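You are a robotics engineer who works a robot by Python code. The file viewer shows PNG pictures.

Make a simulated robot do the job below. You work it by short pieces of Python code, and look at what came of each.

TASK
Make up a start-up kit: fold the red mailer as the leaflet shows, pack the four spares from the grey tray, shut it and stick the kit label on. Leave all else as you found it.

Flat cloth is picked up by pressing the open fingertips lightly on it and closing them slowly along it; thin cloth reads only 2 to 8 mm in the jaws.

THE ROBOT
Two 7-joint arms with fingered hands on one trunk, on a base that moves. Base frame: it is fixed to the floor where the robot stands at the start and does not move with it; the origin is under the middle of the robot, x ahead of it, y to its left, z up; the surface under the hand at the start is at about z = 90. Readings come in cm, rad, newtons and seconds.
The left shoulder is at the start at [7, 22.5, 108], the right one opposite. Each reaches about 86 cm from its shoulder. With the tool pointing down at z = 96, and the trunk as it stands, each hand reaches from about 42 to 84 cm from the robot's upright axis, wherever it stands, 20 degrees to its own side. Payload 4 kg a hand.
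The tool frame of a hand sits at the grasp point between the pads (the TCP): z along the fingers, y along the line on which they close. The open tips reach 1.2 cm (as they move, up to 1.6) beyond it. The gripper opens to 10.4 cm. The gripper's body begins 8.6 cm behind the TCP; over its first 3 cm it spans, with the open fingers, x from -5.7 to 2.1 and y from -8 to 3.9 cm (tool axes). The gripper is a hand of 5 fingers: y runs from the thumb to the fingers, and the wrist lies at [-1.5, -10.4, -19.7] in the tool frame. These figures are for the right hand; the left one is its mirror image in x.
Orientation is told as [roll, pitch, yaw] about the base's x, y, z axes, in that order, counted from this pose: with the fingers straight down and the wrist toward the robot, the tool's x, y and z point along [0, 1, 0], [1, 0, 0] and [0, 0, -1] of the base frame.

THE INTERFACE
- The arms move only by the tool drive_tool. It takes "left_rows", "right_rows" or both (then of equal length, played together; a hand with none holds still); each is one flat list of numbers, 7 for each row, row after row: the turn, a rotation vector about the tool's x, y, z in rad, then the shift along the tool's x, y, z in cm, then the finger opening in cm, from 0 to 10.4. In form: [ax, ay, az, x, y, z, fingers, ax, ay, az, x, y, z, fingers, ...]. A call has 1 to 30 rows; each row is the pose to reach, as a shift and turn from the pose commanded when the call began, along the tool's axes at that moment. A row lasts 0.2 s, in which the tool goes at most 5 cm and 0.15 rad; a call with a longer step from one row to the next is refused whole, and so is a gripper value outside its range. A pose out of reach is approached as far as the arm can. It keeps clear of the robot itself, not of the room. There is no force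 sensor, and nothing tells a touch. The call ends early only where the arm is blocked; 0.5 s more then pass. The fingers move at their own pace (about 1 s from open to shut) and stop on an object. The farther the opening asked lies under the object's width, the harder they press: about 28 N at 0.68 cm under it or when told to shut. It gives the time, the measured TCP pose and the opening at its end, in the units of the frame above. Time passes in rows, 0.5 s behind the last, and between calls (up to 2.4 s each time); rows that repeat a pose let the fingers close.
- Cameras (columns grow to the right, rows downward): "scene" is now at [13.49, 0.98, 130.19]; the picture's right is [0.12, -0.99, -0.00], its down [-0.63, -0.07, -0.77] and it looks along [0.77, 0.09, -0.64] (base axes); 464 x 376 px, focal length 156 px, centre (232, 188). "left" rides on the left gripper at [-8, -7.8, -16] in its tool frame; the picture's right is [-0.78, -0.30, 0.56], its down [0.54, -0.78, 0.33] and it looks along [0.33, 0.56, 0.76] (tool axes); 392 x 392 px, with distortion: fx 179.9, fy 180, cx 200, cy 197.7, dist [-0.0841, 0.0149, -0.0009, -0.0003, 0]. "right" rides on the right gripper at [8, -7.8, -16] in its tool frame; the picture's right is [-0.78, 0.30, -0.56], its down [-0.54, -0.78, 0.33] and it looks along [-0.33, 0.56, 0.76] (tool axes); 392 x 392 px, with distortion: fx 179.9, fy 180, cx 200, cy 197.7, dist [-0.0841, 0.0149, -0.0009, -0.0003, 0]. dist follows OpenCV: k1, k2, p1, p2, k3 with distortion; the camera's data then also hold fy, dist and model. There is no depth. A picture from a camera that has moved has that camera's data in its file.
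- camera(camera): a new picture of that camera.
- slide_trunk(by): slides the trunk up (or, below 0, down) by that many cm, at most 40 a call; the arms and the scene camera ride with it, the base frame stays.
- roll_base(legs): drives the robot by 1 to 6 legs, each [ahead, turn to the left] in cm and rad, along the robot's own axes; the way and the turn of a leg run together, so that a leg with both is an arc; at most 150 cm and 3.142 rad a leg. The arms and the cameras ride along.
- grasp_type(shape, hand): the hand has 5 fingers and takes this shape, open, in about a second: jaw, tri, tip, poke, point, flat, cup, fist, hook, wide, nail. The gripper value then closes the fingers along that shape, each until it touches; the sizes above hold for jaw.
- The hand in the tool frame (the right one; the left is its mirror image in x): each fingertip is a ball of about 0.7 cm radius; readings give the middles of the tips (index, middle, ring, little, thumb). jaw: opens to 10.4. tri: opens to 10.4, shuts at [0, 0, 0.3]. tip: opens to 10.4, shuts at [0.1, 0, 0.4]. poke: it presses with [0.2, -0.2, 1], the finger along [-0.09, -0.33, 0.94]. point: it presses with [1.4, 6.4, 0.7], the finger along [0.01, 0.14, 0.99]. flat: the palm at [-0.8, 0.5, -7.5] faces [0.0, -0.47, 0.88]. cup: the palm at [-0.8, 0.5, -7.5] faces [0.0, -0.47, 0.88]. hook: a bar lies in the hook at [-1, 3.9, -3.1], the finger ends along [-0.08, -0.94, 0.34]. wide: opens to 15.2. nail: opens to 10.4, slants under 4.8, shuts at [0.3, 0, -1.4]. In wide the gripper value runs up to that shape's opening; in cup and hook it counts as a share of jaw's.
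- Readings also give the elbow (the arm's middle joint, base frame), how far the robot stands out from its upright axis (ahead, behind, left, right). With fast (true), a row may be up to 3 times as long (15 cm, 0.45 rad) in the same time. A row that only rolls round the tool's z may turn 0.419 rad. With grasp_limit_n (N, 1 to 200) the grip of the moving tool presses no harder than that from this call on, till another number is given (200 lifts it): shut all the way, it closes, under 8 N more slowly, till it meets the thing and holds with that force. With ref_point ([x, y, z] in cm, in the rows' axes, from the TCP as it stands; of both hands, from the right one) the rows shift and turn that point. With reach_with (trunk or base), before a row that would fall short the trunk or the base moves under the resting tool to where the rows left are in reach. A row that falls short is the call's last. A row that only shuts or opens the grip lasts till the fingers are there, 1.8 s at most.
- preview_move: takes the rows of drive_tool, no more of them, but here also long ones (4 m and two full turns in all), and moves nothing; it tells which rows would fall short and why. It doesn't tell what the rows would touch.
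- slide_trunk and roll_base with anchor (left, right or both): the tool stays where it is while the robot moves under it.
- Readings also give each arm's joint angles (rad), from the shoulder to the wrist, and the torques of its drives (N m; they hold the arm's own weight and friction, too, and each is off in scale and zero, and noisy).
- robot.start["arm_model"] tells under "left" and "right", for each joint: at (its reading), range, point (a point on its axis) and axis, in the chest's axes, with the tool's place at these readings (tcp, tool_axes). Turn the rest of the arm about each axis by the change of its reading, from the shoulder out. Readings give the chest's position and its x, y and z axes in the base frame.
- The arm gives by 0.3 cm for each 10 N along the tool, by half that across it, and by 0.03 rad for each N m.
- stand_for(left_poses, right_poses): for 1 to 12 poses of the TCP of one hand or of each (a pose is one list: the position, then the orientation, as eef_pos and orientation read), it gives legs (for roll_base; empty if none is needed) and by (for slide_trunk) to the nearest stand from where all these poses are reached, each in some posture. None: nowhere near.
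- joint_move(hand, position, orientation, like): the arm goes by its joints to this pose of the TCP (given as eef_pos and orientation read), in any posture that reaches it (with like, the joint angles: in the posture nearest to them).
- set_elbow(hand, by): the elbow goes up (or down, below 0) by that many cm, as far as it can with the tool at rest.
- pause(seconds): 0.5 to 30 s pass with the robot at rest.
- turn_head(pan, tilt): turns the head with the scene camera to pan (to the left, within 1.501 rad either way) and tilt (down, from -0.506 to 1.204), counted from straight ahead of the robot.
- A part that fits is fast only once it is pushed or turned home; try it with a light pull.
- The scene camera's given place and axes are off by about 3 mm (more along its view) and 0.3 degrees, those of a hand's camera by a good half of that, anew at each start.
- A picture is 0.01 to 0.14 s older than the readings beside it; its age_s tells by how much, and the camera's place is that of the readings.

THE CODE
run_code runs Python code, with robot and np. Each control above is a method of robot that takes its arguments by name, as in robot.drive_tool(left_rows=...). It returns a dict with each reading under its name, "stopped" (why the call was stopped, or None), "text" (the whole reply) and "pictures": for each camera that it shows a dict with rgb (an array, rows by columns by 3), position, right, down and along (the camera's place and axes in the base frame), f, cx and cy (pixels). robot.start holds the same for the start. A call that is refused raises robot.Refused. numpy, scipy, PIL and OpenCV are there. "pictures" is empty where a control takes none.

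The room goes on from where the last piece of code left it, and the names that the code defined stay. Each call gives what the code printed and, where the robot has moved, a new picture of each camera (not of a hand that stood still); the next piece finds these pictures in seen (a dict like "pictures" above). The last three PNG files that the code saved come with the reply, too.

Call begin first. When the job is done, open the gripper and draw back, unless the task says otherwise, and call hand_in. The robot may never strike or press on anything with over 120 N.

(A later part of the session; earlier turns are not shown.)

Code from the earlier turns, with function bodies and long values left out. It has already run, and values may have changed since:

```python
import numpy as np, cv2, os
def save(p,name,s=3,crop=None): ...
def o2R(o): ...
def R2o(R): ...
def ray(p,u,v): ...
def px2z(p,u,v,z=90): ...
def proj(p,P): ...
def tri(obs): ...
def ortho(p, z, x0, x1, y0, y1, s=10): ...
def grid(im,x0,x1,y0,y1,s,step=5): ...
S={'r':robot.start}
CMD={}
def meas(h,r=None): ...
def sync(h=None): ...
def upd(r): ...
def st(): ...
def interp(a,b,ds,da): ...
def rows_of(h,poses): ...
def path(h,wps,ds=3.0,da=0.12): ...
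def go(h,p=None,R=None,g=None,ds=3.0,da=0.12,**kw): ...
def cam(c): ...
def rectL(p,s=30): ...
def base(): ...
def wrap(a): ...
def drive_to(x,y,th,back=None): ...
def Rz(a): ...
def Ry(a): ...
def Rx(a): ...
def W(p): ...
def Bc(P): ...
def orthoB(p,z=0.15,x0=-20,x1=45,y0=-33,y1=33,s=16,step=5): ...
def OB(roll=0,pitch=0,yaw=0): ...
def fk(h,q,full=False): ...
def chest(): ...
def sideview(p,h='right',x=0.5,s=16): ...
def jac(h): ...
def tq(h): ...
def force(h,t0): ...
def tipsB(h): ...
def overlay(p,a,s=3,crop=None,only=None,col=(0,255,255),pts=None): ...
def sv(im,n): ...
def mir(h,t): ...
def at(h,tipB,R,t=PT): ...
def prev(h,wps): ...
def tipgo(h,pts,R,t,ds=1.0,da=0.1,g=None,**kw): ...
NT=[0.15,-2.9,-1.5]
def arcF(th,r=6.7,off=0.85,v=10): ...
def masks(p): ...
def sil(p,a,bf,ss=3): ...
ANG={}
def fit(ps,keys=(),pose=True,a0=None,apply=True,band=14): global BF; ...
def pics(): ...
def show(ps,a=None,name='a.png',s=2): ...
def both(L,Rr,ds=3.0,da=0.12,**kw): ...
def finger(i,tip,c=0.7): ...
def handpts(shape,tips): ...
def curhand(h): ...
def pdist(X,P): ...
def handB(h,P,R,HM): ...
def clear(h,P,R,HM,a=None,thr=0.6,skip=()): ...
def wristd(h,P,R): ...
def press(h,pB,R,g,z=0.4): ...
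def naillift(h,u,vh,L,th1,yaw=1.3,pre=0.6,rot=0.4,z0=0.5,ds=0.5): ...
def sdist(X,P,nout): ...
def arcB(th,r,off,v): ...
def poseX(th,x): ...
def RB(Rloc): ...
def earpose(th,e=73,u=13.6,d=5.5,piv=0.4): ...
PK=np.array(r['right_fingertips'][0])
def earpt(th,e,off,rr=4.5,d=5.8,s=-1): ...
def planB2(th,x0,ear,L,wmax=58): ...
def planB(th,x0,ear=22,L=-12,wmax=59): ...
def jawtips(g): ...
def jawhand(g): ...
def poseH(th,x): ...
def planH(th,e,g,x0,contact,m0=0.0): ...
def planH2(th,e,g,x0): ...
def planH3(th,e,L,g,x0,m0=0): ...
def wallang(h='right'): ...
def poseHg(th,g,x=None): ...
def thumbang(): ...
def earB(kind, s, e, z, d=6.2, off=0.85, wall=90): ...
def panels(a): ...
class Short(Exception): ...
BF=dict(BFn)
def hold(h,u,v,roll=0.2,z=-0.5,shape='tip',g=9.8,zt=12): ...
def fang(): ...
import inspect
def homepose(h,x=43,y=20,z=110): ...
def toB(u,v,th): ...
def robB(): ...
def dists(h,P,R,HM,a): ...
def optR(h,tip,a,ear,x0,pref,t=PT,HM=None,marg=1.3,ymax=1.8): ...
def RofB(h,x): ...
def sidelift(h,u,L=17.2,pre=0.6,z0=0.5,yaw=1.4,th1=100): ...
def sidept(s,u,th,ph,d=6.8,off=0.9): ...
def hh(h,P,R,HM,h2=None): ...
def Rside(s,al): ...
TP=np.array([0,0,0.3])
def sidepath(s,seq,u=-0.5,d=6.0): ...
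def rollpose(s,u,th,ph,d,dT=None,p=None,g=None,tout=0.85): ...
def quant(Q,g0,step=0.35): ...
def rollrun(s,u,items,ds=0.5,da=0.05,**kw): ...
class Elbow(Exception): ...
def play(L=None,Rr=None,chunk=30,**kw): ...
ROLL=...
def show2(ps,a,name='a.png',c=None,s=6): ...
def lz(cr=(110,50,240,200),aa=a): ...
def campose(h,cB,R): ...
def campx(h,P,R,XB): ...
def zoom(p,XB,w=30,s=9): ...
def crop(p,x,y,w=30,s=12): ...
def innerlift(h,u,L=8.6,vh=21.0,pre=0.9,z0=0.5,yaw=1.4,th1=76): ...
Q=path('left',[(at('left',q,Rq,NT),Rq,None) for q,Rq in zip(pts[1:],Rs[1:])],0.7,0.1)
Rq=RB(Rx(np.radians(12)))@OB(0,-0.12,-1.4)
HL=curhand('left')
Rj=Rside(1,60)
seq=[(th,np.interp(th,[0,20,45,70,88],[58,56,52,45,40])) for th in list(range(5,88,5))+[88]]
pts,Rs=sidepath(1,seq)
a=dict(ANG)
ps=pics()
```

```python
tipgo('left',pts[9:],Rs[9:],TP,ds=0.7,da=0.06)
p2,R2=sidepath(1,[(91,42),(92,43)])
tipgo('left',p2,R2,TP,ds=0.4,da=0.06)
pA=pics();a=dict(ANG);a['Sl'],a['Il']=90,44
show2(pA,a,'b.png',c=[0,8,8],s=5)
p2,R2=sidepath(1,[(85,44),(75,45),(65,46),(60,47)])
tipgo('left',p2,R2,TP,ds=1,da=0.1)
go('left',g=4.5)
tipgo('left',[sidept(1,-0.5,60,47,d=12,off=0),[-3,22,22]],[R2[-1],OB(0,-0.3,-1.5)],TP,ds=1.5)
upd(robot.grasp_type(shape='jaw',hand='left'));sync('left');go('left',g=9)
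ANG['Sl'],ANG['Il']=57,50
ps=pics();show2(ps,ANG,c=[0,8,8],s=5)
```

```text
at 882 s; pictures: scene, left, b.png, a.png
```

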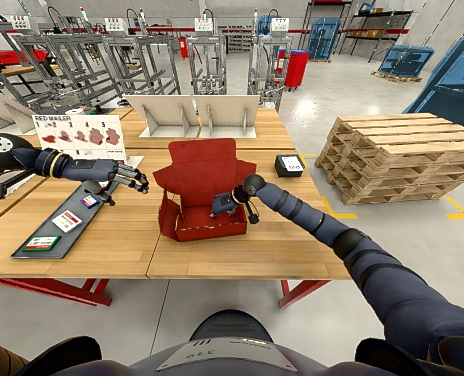

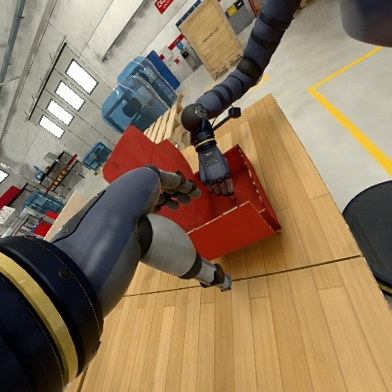

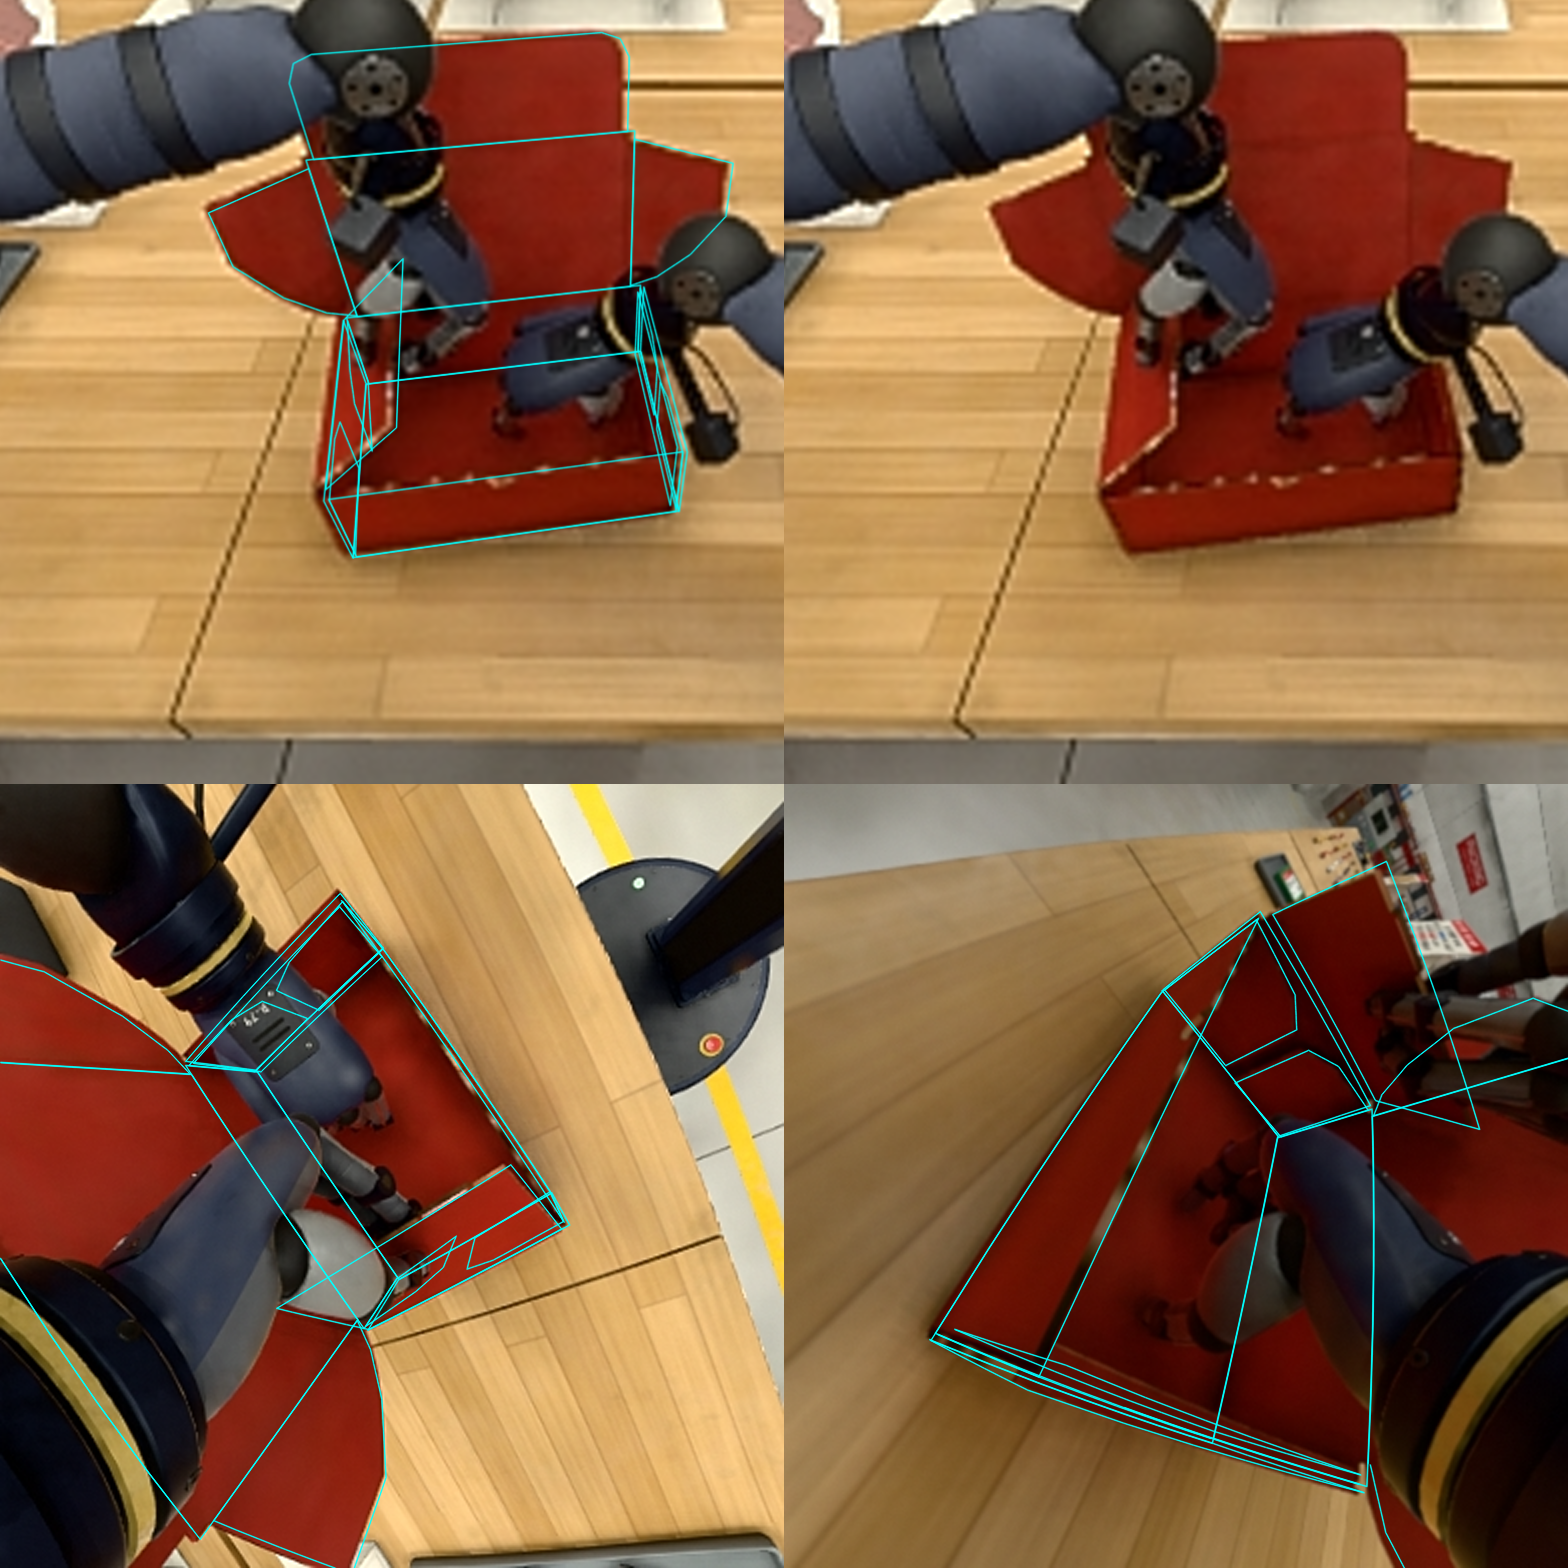

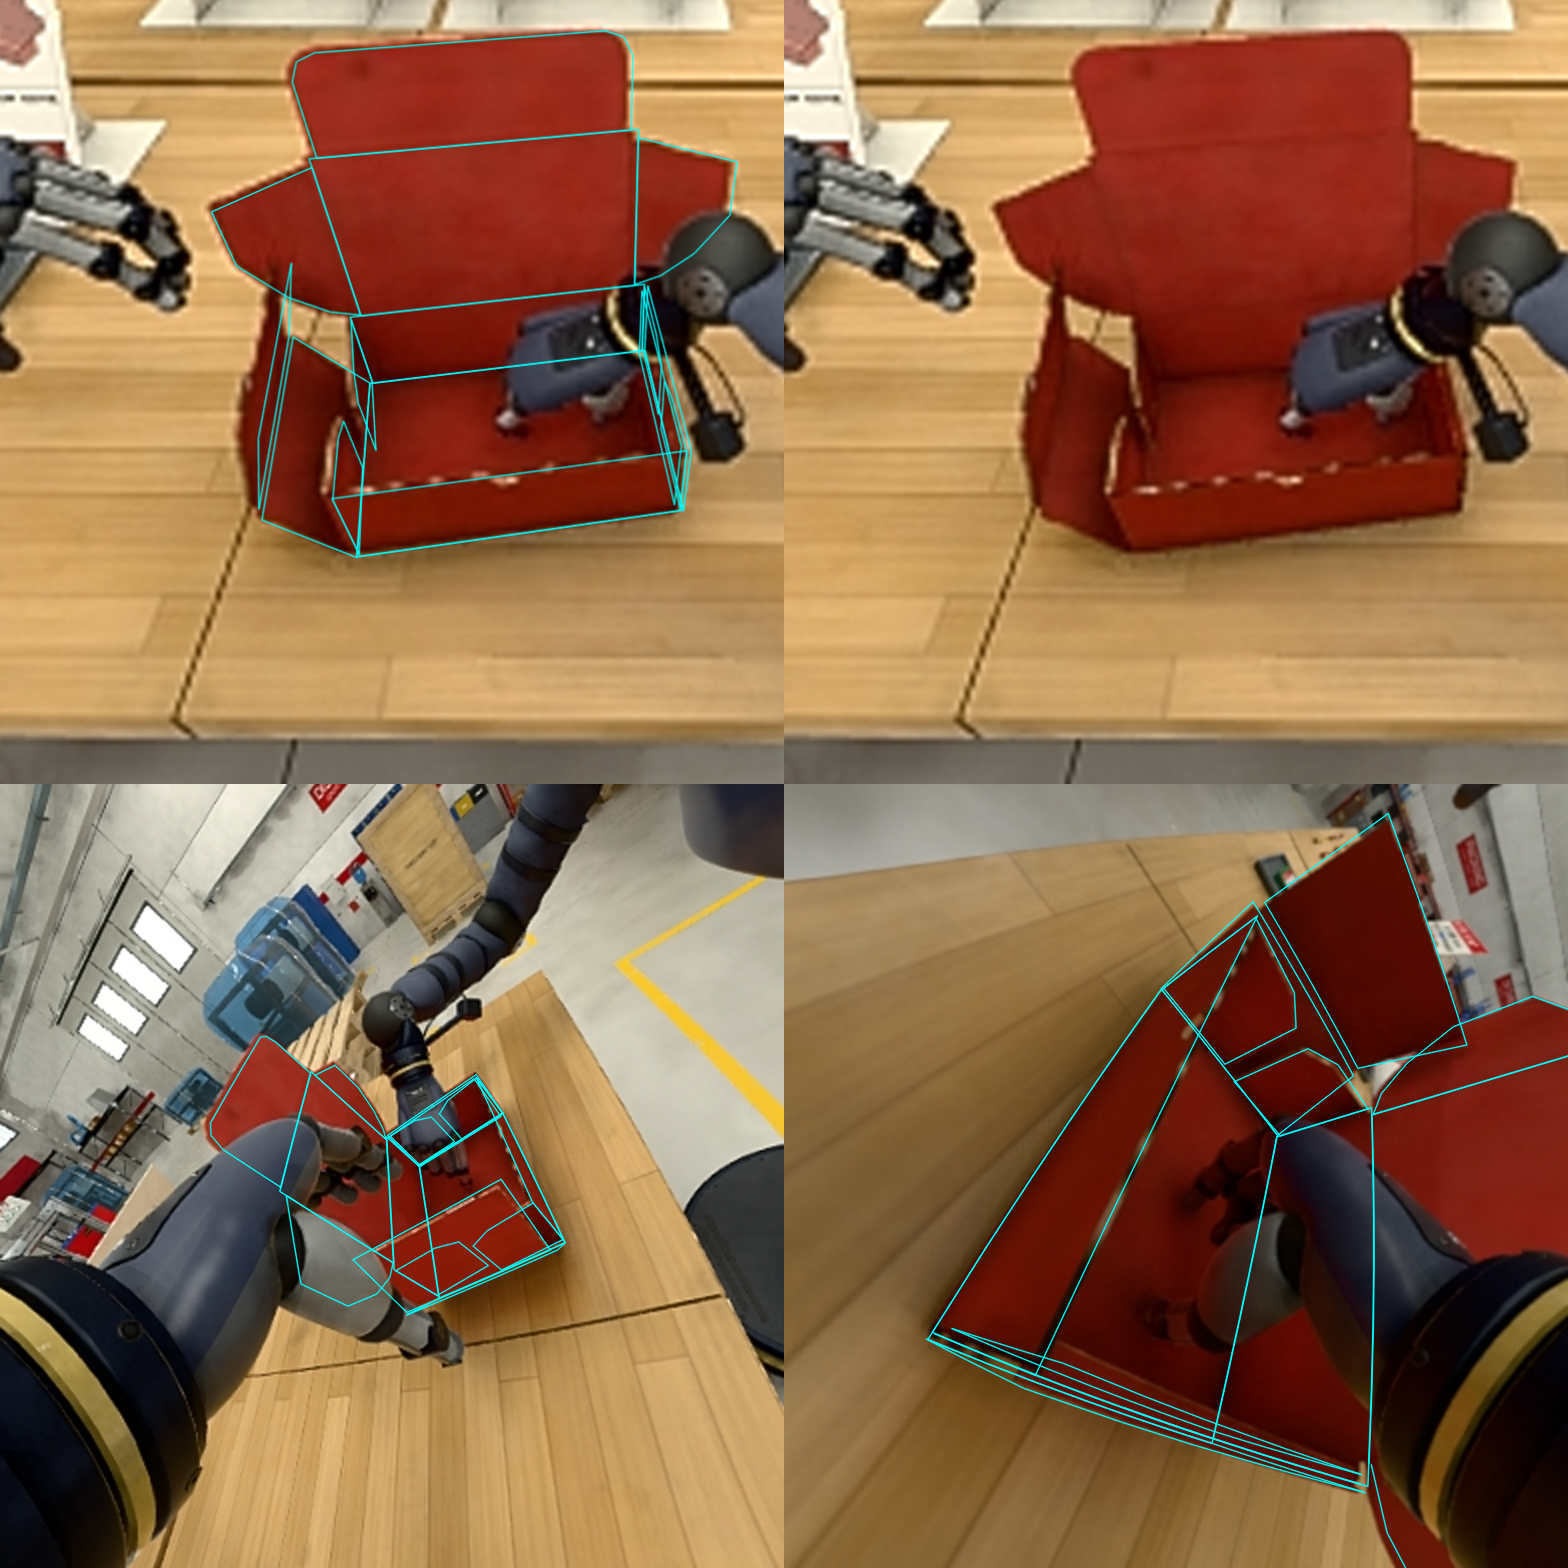

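```python
BF['o']=BF['o']+Rz(BF['a'])@np.array([0,0.15,0]);ANG['Sl'],ANG['Il']=56,47
ROLL[0]=(56,34,6.0,None,0.62,9)
P,Rq,g,p=rollpose(1,0.3,*ROLL[0])
go('left',W([-1,27,15]),Rq,9,da=0.06,ds=1.5,chunk=4);print('elbow',S['r']['left_elbow'],S['r']['left_joint angles'])
go('left',P,ds=1.5,grasp_limit_n=30,chunk=3);print('elbow',S['r']['left_elbow'])
rollrun(1,0.3,ROLL[1:6],chunk=10);print('elbow',S['r']['left_elbow'])
p1=cam('right')
rollrun(1,0.3,ROLL[6:12])
print(S['r']['left_width'],np.round(tipsB('left'),1).tolist(),'elbow',S['r']['left_elbow'])
a=dict(ANG);a['Sl'],a['Il']=90,146
ps=pics();show2(ps,a,c=[0,8,8])
```

```text
elbow [35.18, 72.37, 121.91] [1.031, 1.47, -1.274, 1.566, 2.847, -1.271, -1.733]
elbow [37.79, 71.08, 120.35]
elbow [40.57, 68.9, 115.98]
3.67 [[-0.5, 8.1, 5.3], [1.1, 7.8, 5.3], [2.8, 8.0, 5.7], [4.2, 8.2, 6.7], [0.0, 12.9, 4.6]] elbow [45.24, 65.97, 118.13]
at 896 s; pictures: scene, left, a.png
```

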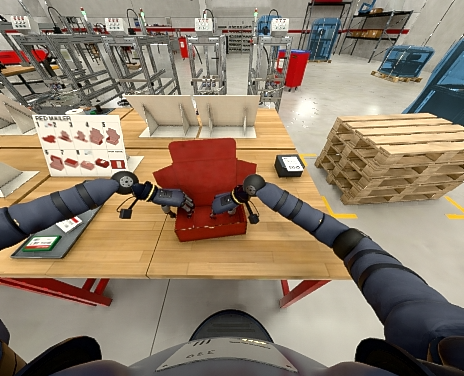

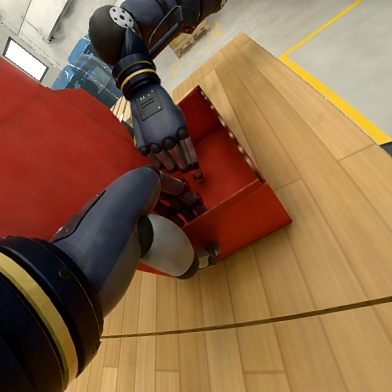

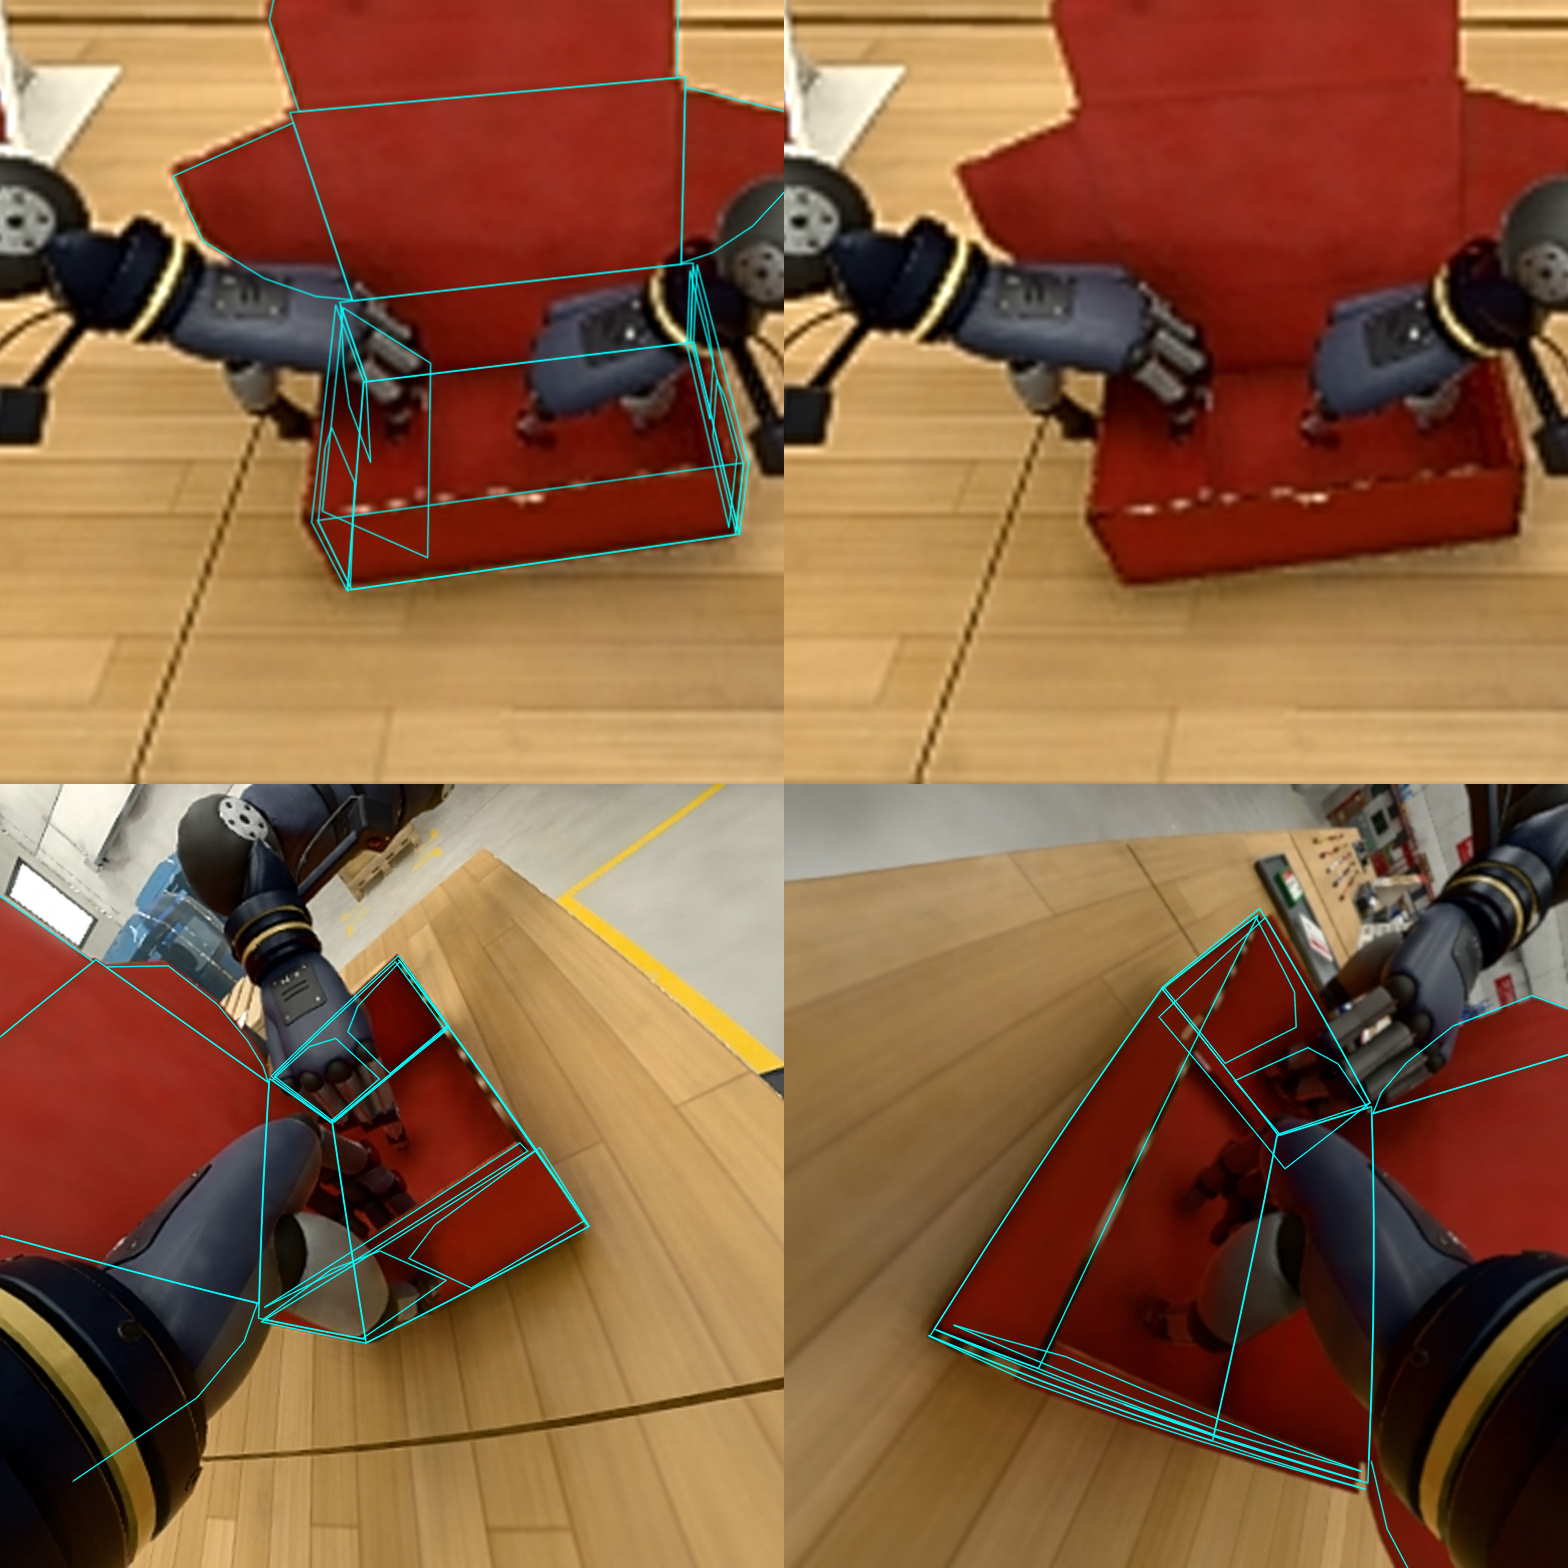

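```python
rollrun(1,0.3,ROLL[12:])
P0,Rp=CMD['left'][:2]
play([[P0,Rp,0.0]]*4,None,grasp_limit_n=200)
T=tipsB('left');print('w',S['r']['left_width'],np.round(T[[0,1,2,4]],2).tolist(),round(T[4,1]-T[:2,1].mean(),2))
p1=cam('right')
go('right',W([-0.3,-4.6,3.2]),ds=1.5);go('right',W([-1.5,-4.6,14]))
upd(robot.grasp_type(shape='poke',hand='right'));sync('right')
T=tipsB('left');print('w',S['r']['left_width'],np.round(T[[0,1,2,4]],2).tolist(),round(T[4,1]-T[:2,1].mean(),2))
ANG['Sl'],ANG['Il']=90,180
HKr=curhand('right')
tipgo('right',[[-0.8,-2,9]],OB(0,-0.1,1.5),PK,ds=2)
pr=cam('right');pl=cam('left')
sv(np.hstack([zoom(p1,[0,11.8,3],50,6),zoom(pr,[0,11.8,3],50,6),zoom(pl,[-6,12,8.5],50,6)]),'a.png')
print(proj(pr,W([[-7.4,11.6,8.9]])),proj(pl,W([[-7.4,11.6,8.9]])))
```

```text
w 1.61 [[-0.7, 10.35, 4.15], [1.06, 10.23, 4.09], [2.7, 10.22, 4.43], [-0.04, 12.61, 4.48]] 2.31
w 1.57 [[-0.37, 10.51, 3.91], [1.28, 10.48, 4.12], [2.82, 10.42, 4.29], [0.16, 12.66, 4.33]] 2.16
[[176.04509917 127.92339124]] [[253.2677846  171.40585325]]
at 905 s; pictures: scene, right, left, a.png
```

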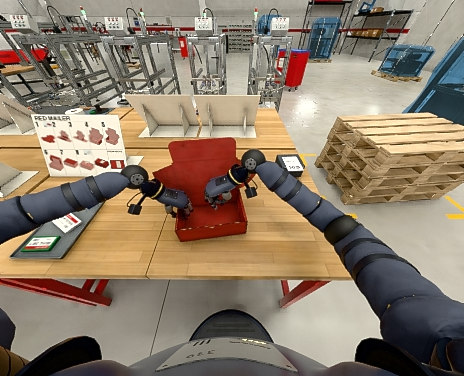

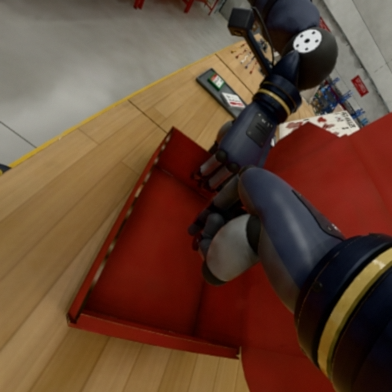

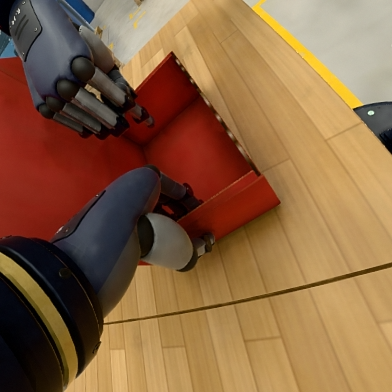

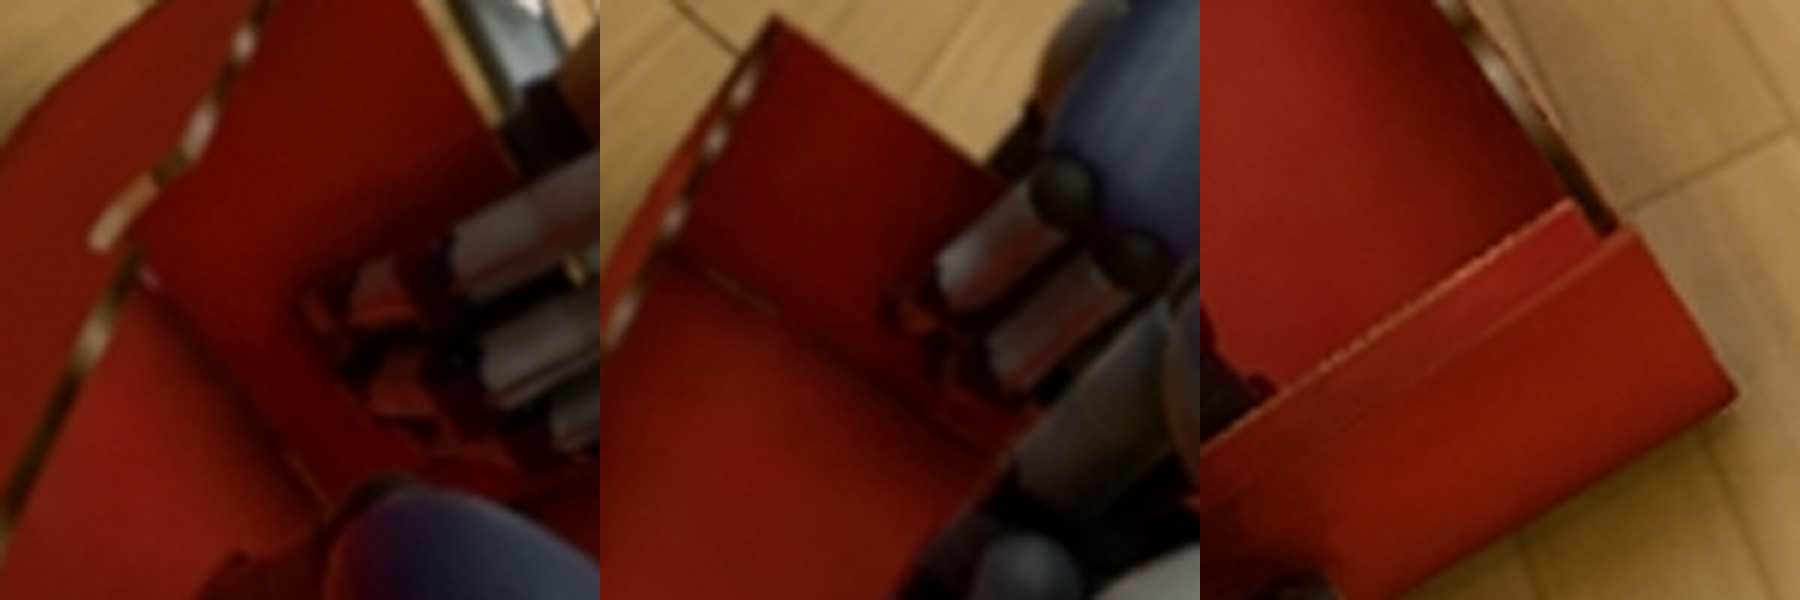

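```python
def sepL():
    T=tipsB('left');d=T[4,1]-T[:2,1].mean();print('w',S['r']['left_width'],np.round(T[[0,1,2,4]],2).tolist(),round(d,2));return d
for k in range(3):
    play([[P0,Rp,2.2]]*2,None);play([[P0,Rp,0.0]]*4,None)
    if sepL()<1.92: break
play([[P0,Rp,0.6]]*3,None);sepL()
pr=cam('right');pl=cam('left')
sv(np.hstack([crop(pr,176,130),crop(pl,253,175)]),'a.png')
```

```text
w 1.24 [[-0.79, 10.55, 3.93], [1.09, 10.49, 4.0], [2.63, 10.66, 4.29], [-0.22, 12.2, 4.31]] 1.69
w 1.23 [[-0.6, 10.55, 3.78], [1.04, 10.6, 3.93], [2.61, 10.68, 4.28], [-0.21, 12.32, 4.33]] 1.75
at 909 s; pictures: scene, left, a.png
```

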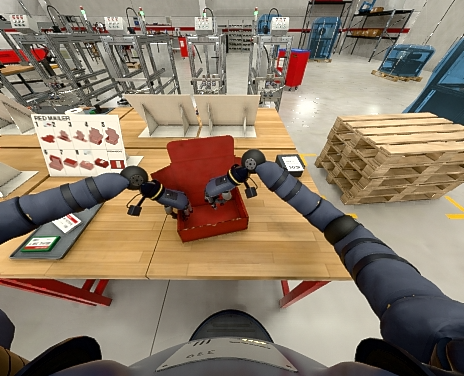

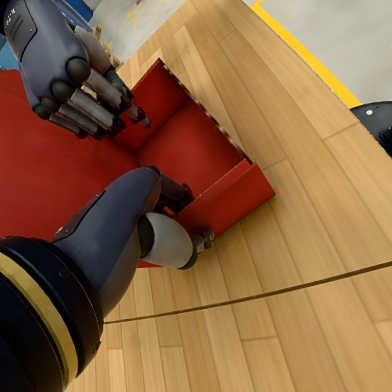

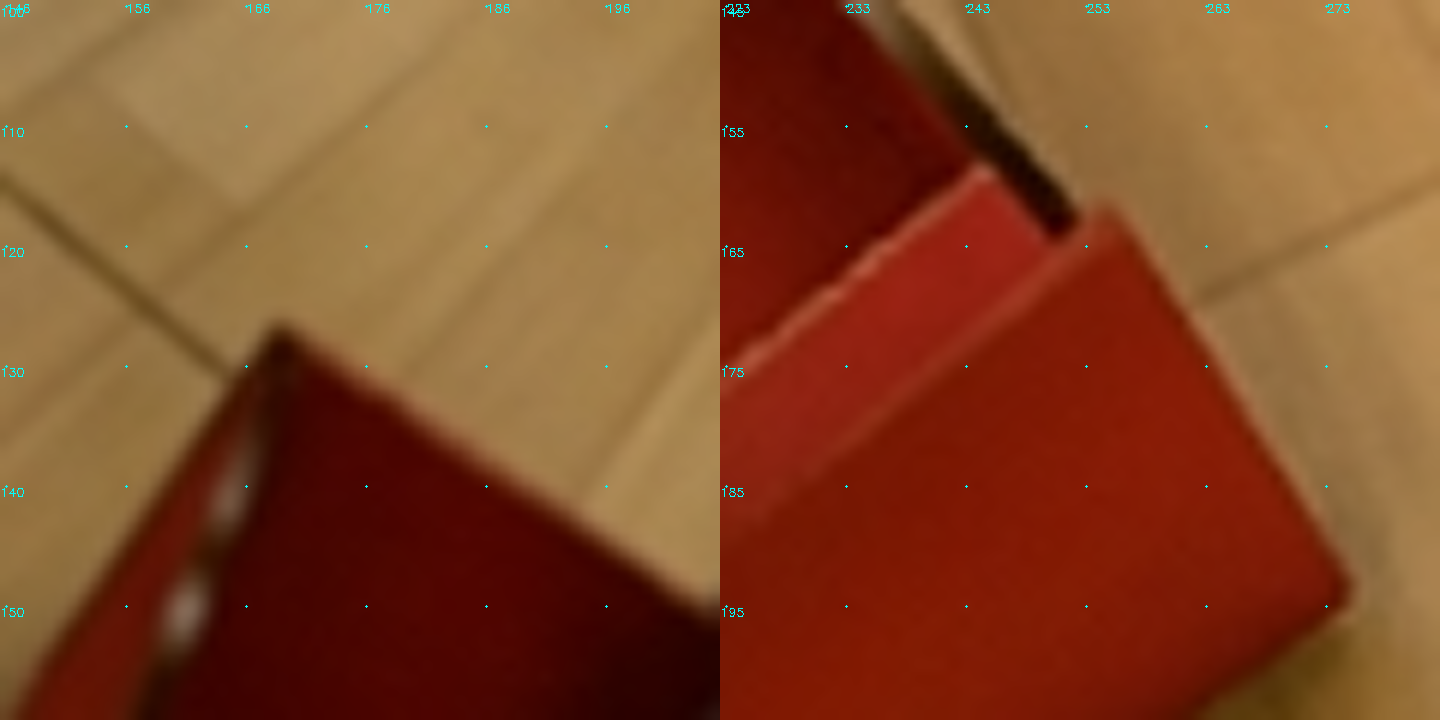

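```python
X,e=tri([(pr,170.5,128.3),(pl,244.5,158.5)]);XB=Bc(X);print(np.round(XB,2),e)
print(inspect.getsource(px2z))
X3=Bc(px2z(pl,224,174.5,X[2]));dv=(X3-XB);dv/=np.linalg.norm(dv);print(X3,dv)
tgt=XB+dv*1.5+np.array([0,0.1,0]);print(tgt)
Rr_=RB(Rz(0.35))@OB(0,-0.5,0)
P=at('right',[tgt[0],tgt[1],9.0],Rr_,PK);print(wristd('right',P,Rr_),hh('right',P,Rr_,HKr))
tipgo('right',[[-1.5,-2,15]],OB(0,-0.1,1.5),PK,ds=2)
tipgo('right',[[-7.5,3,15]],Rr_,PK,ds=2,chunk=6);print(S['r']['right_elbow'])
tipgo('right',[[tgt[0],tgt[1],13],[tgt[0],tgt[1],10.6]],Rr_,PK,ds=1.5,chunk=4)
print(np.round(tipsB('right')[0],2),S['r']['right_elbow'],hh('right',*meas('right'),HKr))
sv(np.hstack([crop(cam('left'),235,165),zoom(cam('right'),tgt,45,8)]),'a.png')
```

```text
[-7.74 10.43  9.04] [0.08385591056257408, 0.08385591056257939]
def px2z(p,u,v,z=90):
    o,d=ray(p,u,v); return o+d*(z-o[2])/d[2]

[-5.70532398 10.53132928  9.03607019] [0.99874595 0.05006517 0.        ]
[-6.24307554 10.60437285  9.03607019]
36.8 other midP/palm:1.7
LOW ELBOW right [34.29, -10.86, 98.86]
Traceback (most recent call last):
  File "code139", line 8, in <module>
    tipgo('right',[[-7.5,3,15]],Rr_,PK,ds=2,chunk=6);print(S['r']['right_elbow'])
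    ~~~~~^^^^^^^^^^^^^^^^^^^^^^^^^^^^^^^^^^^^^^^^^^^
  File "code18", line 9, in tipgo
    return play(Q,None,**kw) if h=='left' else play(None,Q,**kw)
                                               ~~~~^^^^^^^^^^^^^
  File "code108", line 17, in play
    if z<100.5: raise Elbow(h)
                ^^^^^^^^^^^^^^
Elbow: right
at 914 s; pictures: scene, right
```

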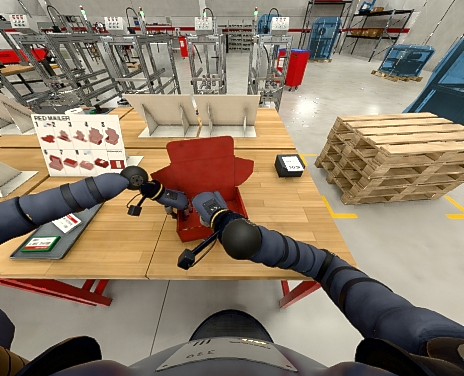

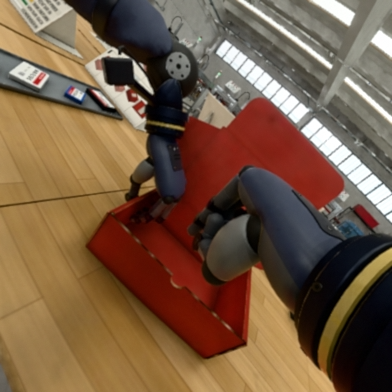

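```python
upd(robot.set_elbow(hand='right',by=16));sync('right');print(S['r']['right_elbow'],S['r']['right_joint angles'])
tipgo('right',[[-7.5,3,15],[tgt[0],tgt[1],13],[tgt[0],tgt[1],10.6]],Rr_,PK,ds=1.5,chunk=4)
print(np.round(tipsB('right')[0],2),S['r']['right_elbow'],hh('right',*meas('right'),HKr))
sv(np.hstack([crop(cam('left'),235,165),zoom(cam('right'),tgt,45,8)]),'a.png')
```

```text
[42.35, -16.96, 113.87] [1.248, 0.321, -1.545, 2.33, 0.199, -1.482, 1.339]
[-6.21 10.54 10.78] [44.15, -7.78, 110.6] other midP/palm:2.1
at 919 s; pictures: scene, right, left, a.png
```

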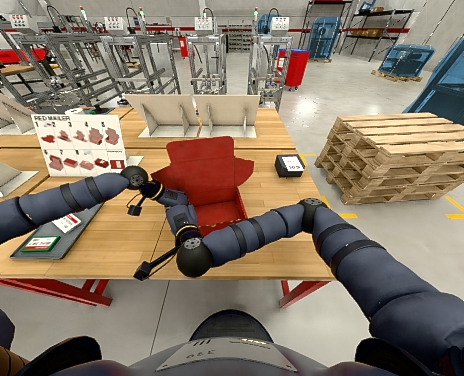

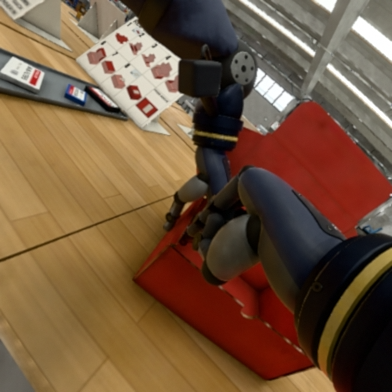

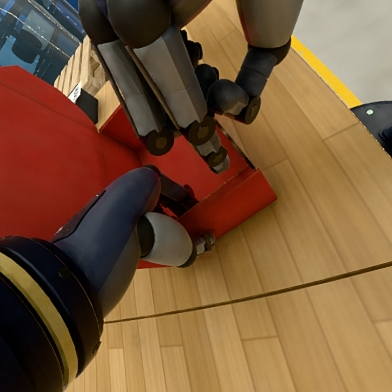

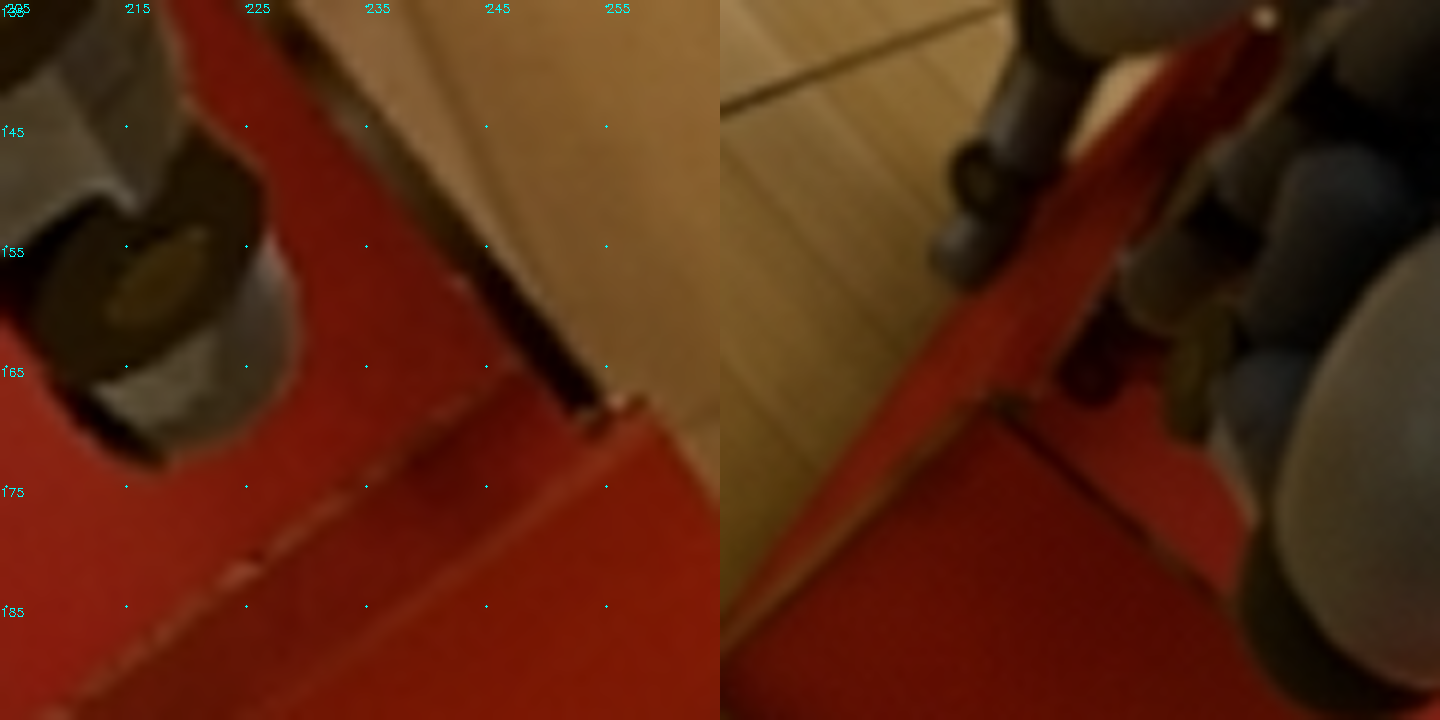

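```python
pl=cam('left')
A=Bc(px2z(pl,247.3,165,99.04));B2=Bc(px2z(pl,224.5,182,99.04));print(np.round(A,2),np.round(B2,2),'finger px',proj(pl,W([tipsB('right')[0]])))
dv=(B2-A)/np.linalg.norm(B2-A);tgt=A+dv*1.6+[0,0.12,0];print(tgt)
tipgo('right',[[tgt[0],tgt[1],10.6]],Rr_,PK,ds=0.5)
t0=tq('right');ims=[crop(cam('left'),232,175,s=10)]
for z in (9.3,8.5,7.7,7.1,6.5):
    tipgo('right',[[tgt[0],tgt[1],z]],Rr_,PK,ds=0.4)
    T=tipsB('right')[0];F=force('right',t0)
    print(z,np.round(T,2),np.round(F,1),'w',S['r']['left_width'])
    ims.append(crop(cam('left'),232,175,s=10))
    if F[2]>44 or abs(T[1]-tgt[1])>0.5: break
while len(ims)<6: ims.append(ims[-1])
sv(np.vstack([np.hstack(ims[:3]),np.hstack(ims[3:6])]),'a.png')
```

```text
[-7.64 10.99  9.04] [-5.53 11.08  9.04] finger px [[218.98940306 162.39755169]]
[-6.04408917 11.17478797  9.04      ]
9.3 [-6.11 11.11  9.72] [ 0.7 -0.3 -1.3] w 0.54
right err [-0.21 -0.06  0.8 ] 0.009
8.5 [-6.38 11.14  9.37] [-1.8 -3.3 13.1] w 0.67
right err [-0.29  0.2   1.21] 0.017
7.7 [-6.26 11.38  9.1 ] [-4.  -4.4 22.5] w 0.61
right err [-0.34  0.1   1.73] 0.025
7.1 [-6.27 11.34  9.06] [-7.8 -4.2 31. ] w 0.63
right err [-0.6   0.19  2.32] 0.039
6.5 [-6.37 11.48  8.99] [-12.   -6.7  43.3] w 0.6
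at 925 s; pictures: scene, right, left, a.png
```

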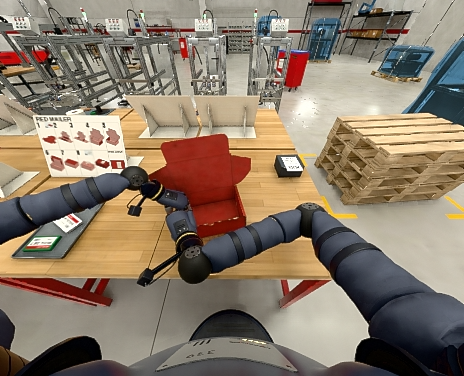

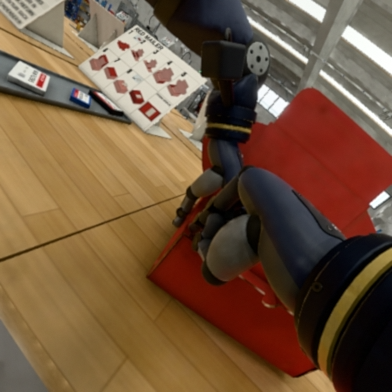

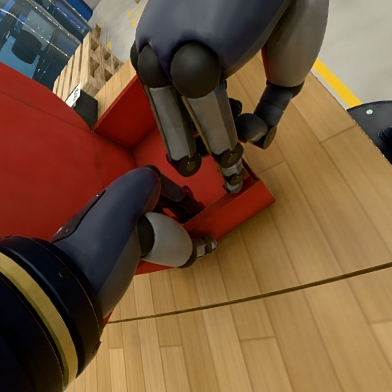

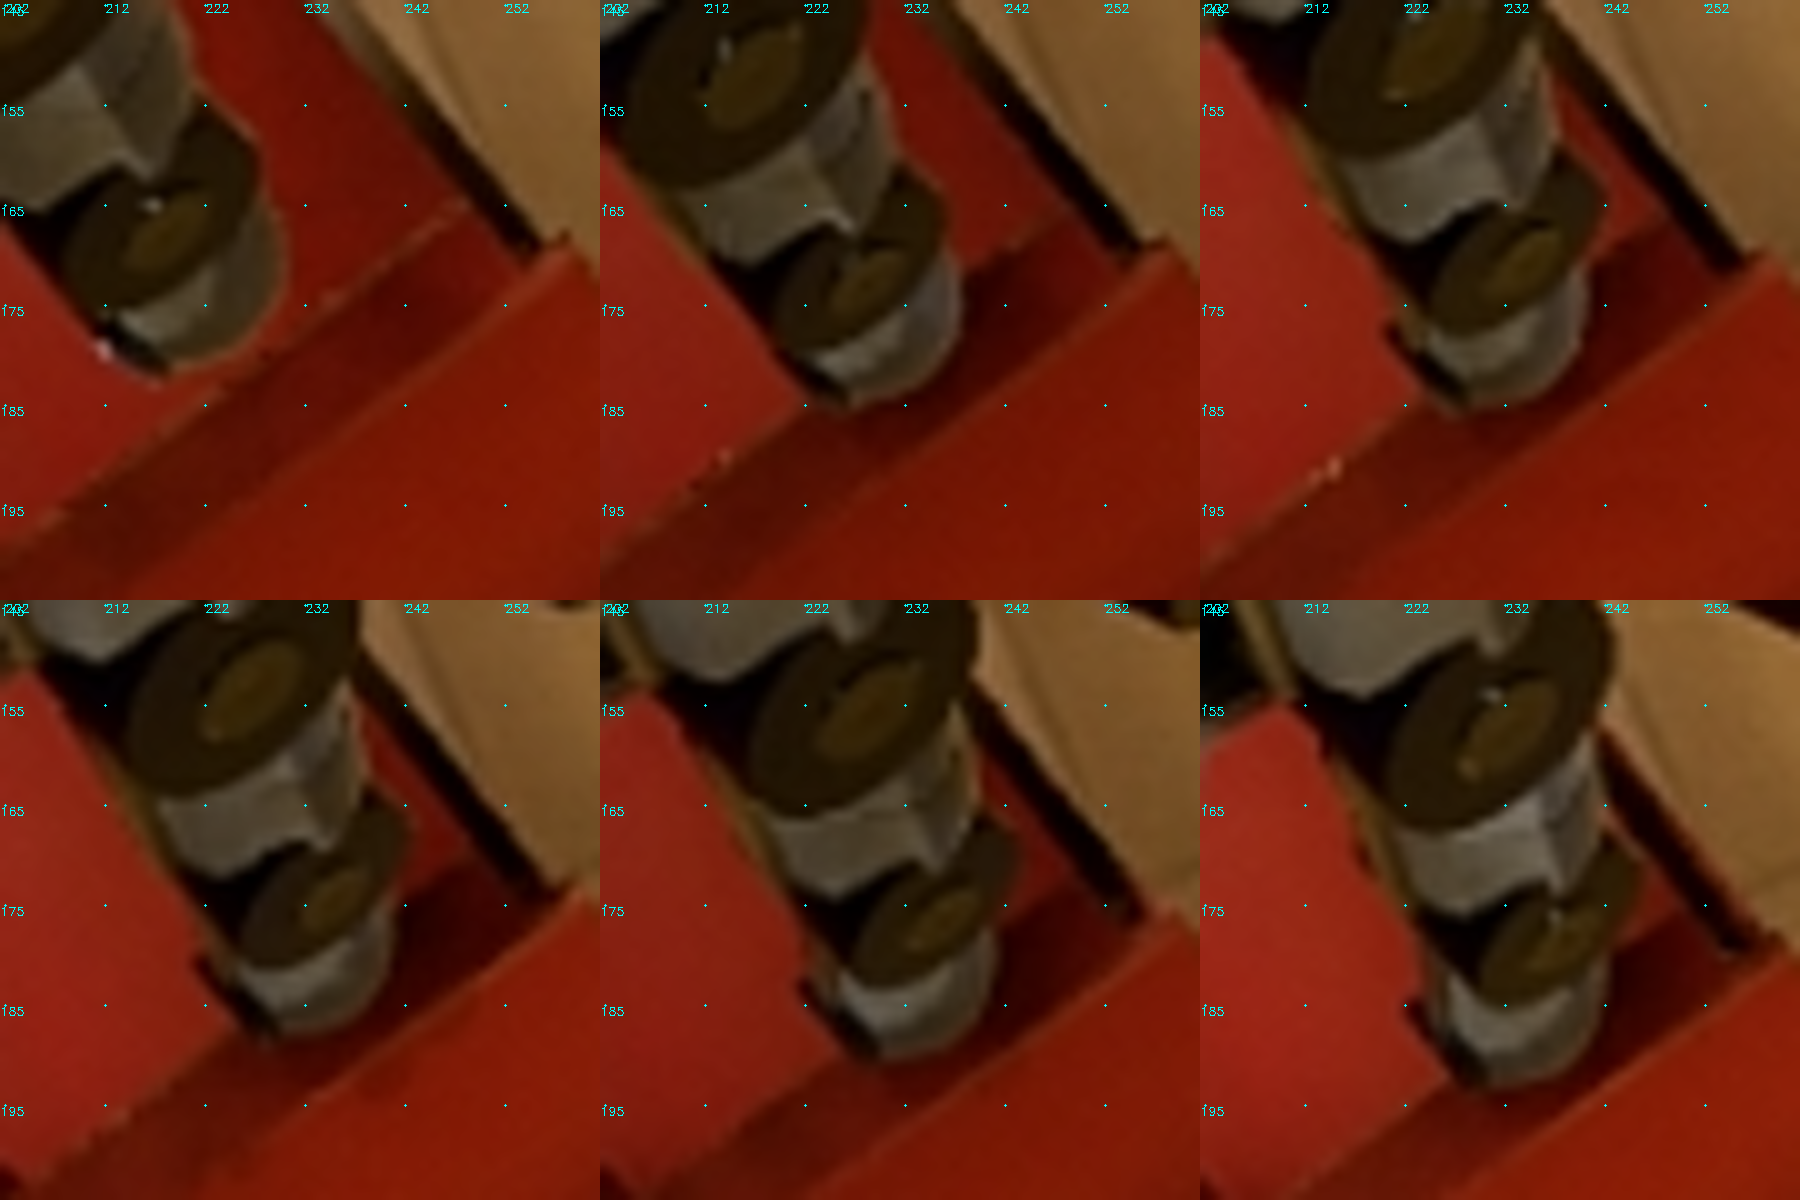

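```python
tipgo('right',[[tgt[0],tgt[1]-0.1,7.8]],Rr_,PK,ds=0.4)
go('left',g=1.6);go('left',g=3);go('left',g=6)
print(np.round(tipsB('right')[0],2))
tipgo('right',[[tgt[0],tgt[1],11],[-7,10,14]],Rr_,PK,ds=0.8)
tipgo('right',[[-5,-2,15],[-1,-3,10]],[OB(0,-0.3,1.0),OB(0,-0.1,1.5)],PK,ds=2,chunk=8)
ps=pics();show2(ps,None,c=[0,0,8])
sv(zoom(ps[2],[0,11.8,3],55,8),'b.png')
```

```text
right err [ 0.03 -0.05  1.  ] 0.019
[-6.14 11.14  9.07]
at 936 s; pictures: scene, right, left, a.png, b.png
```

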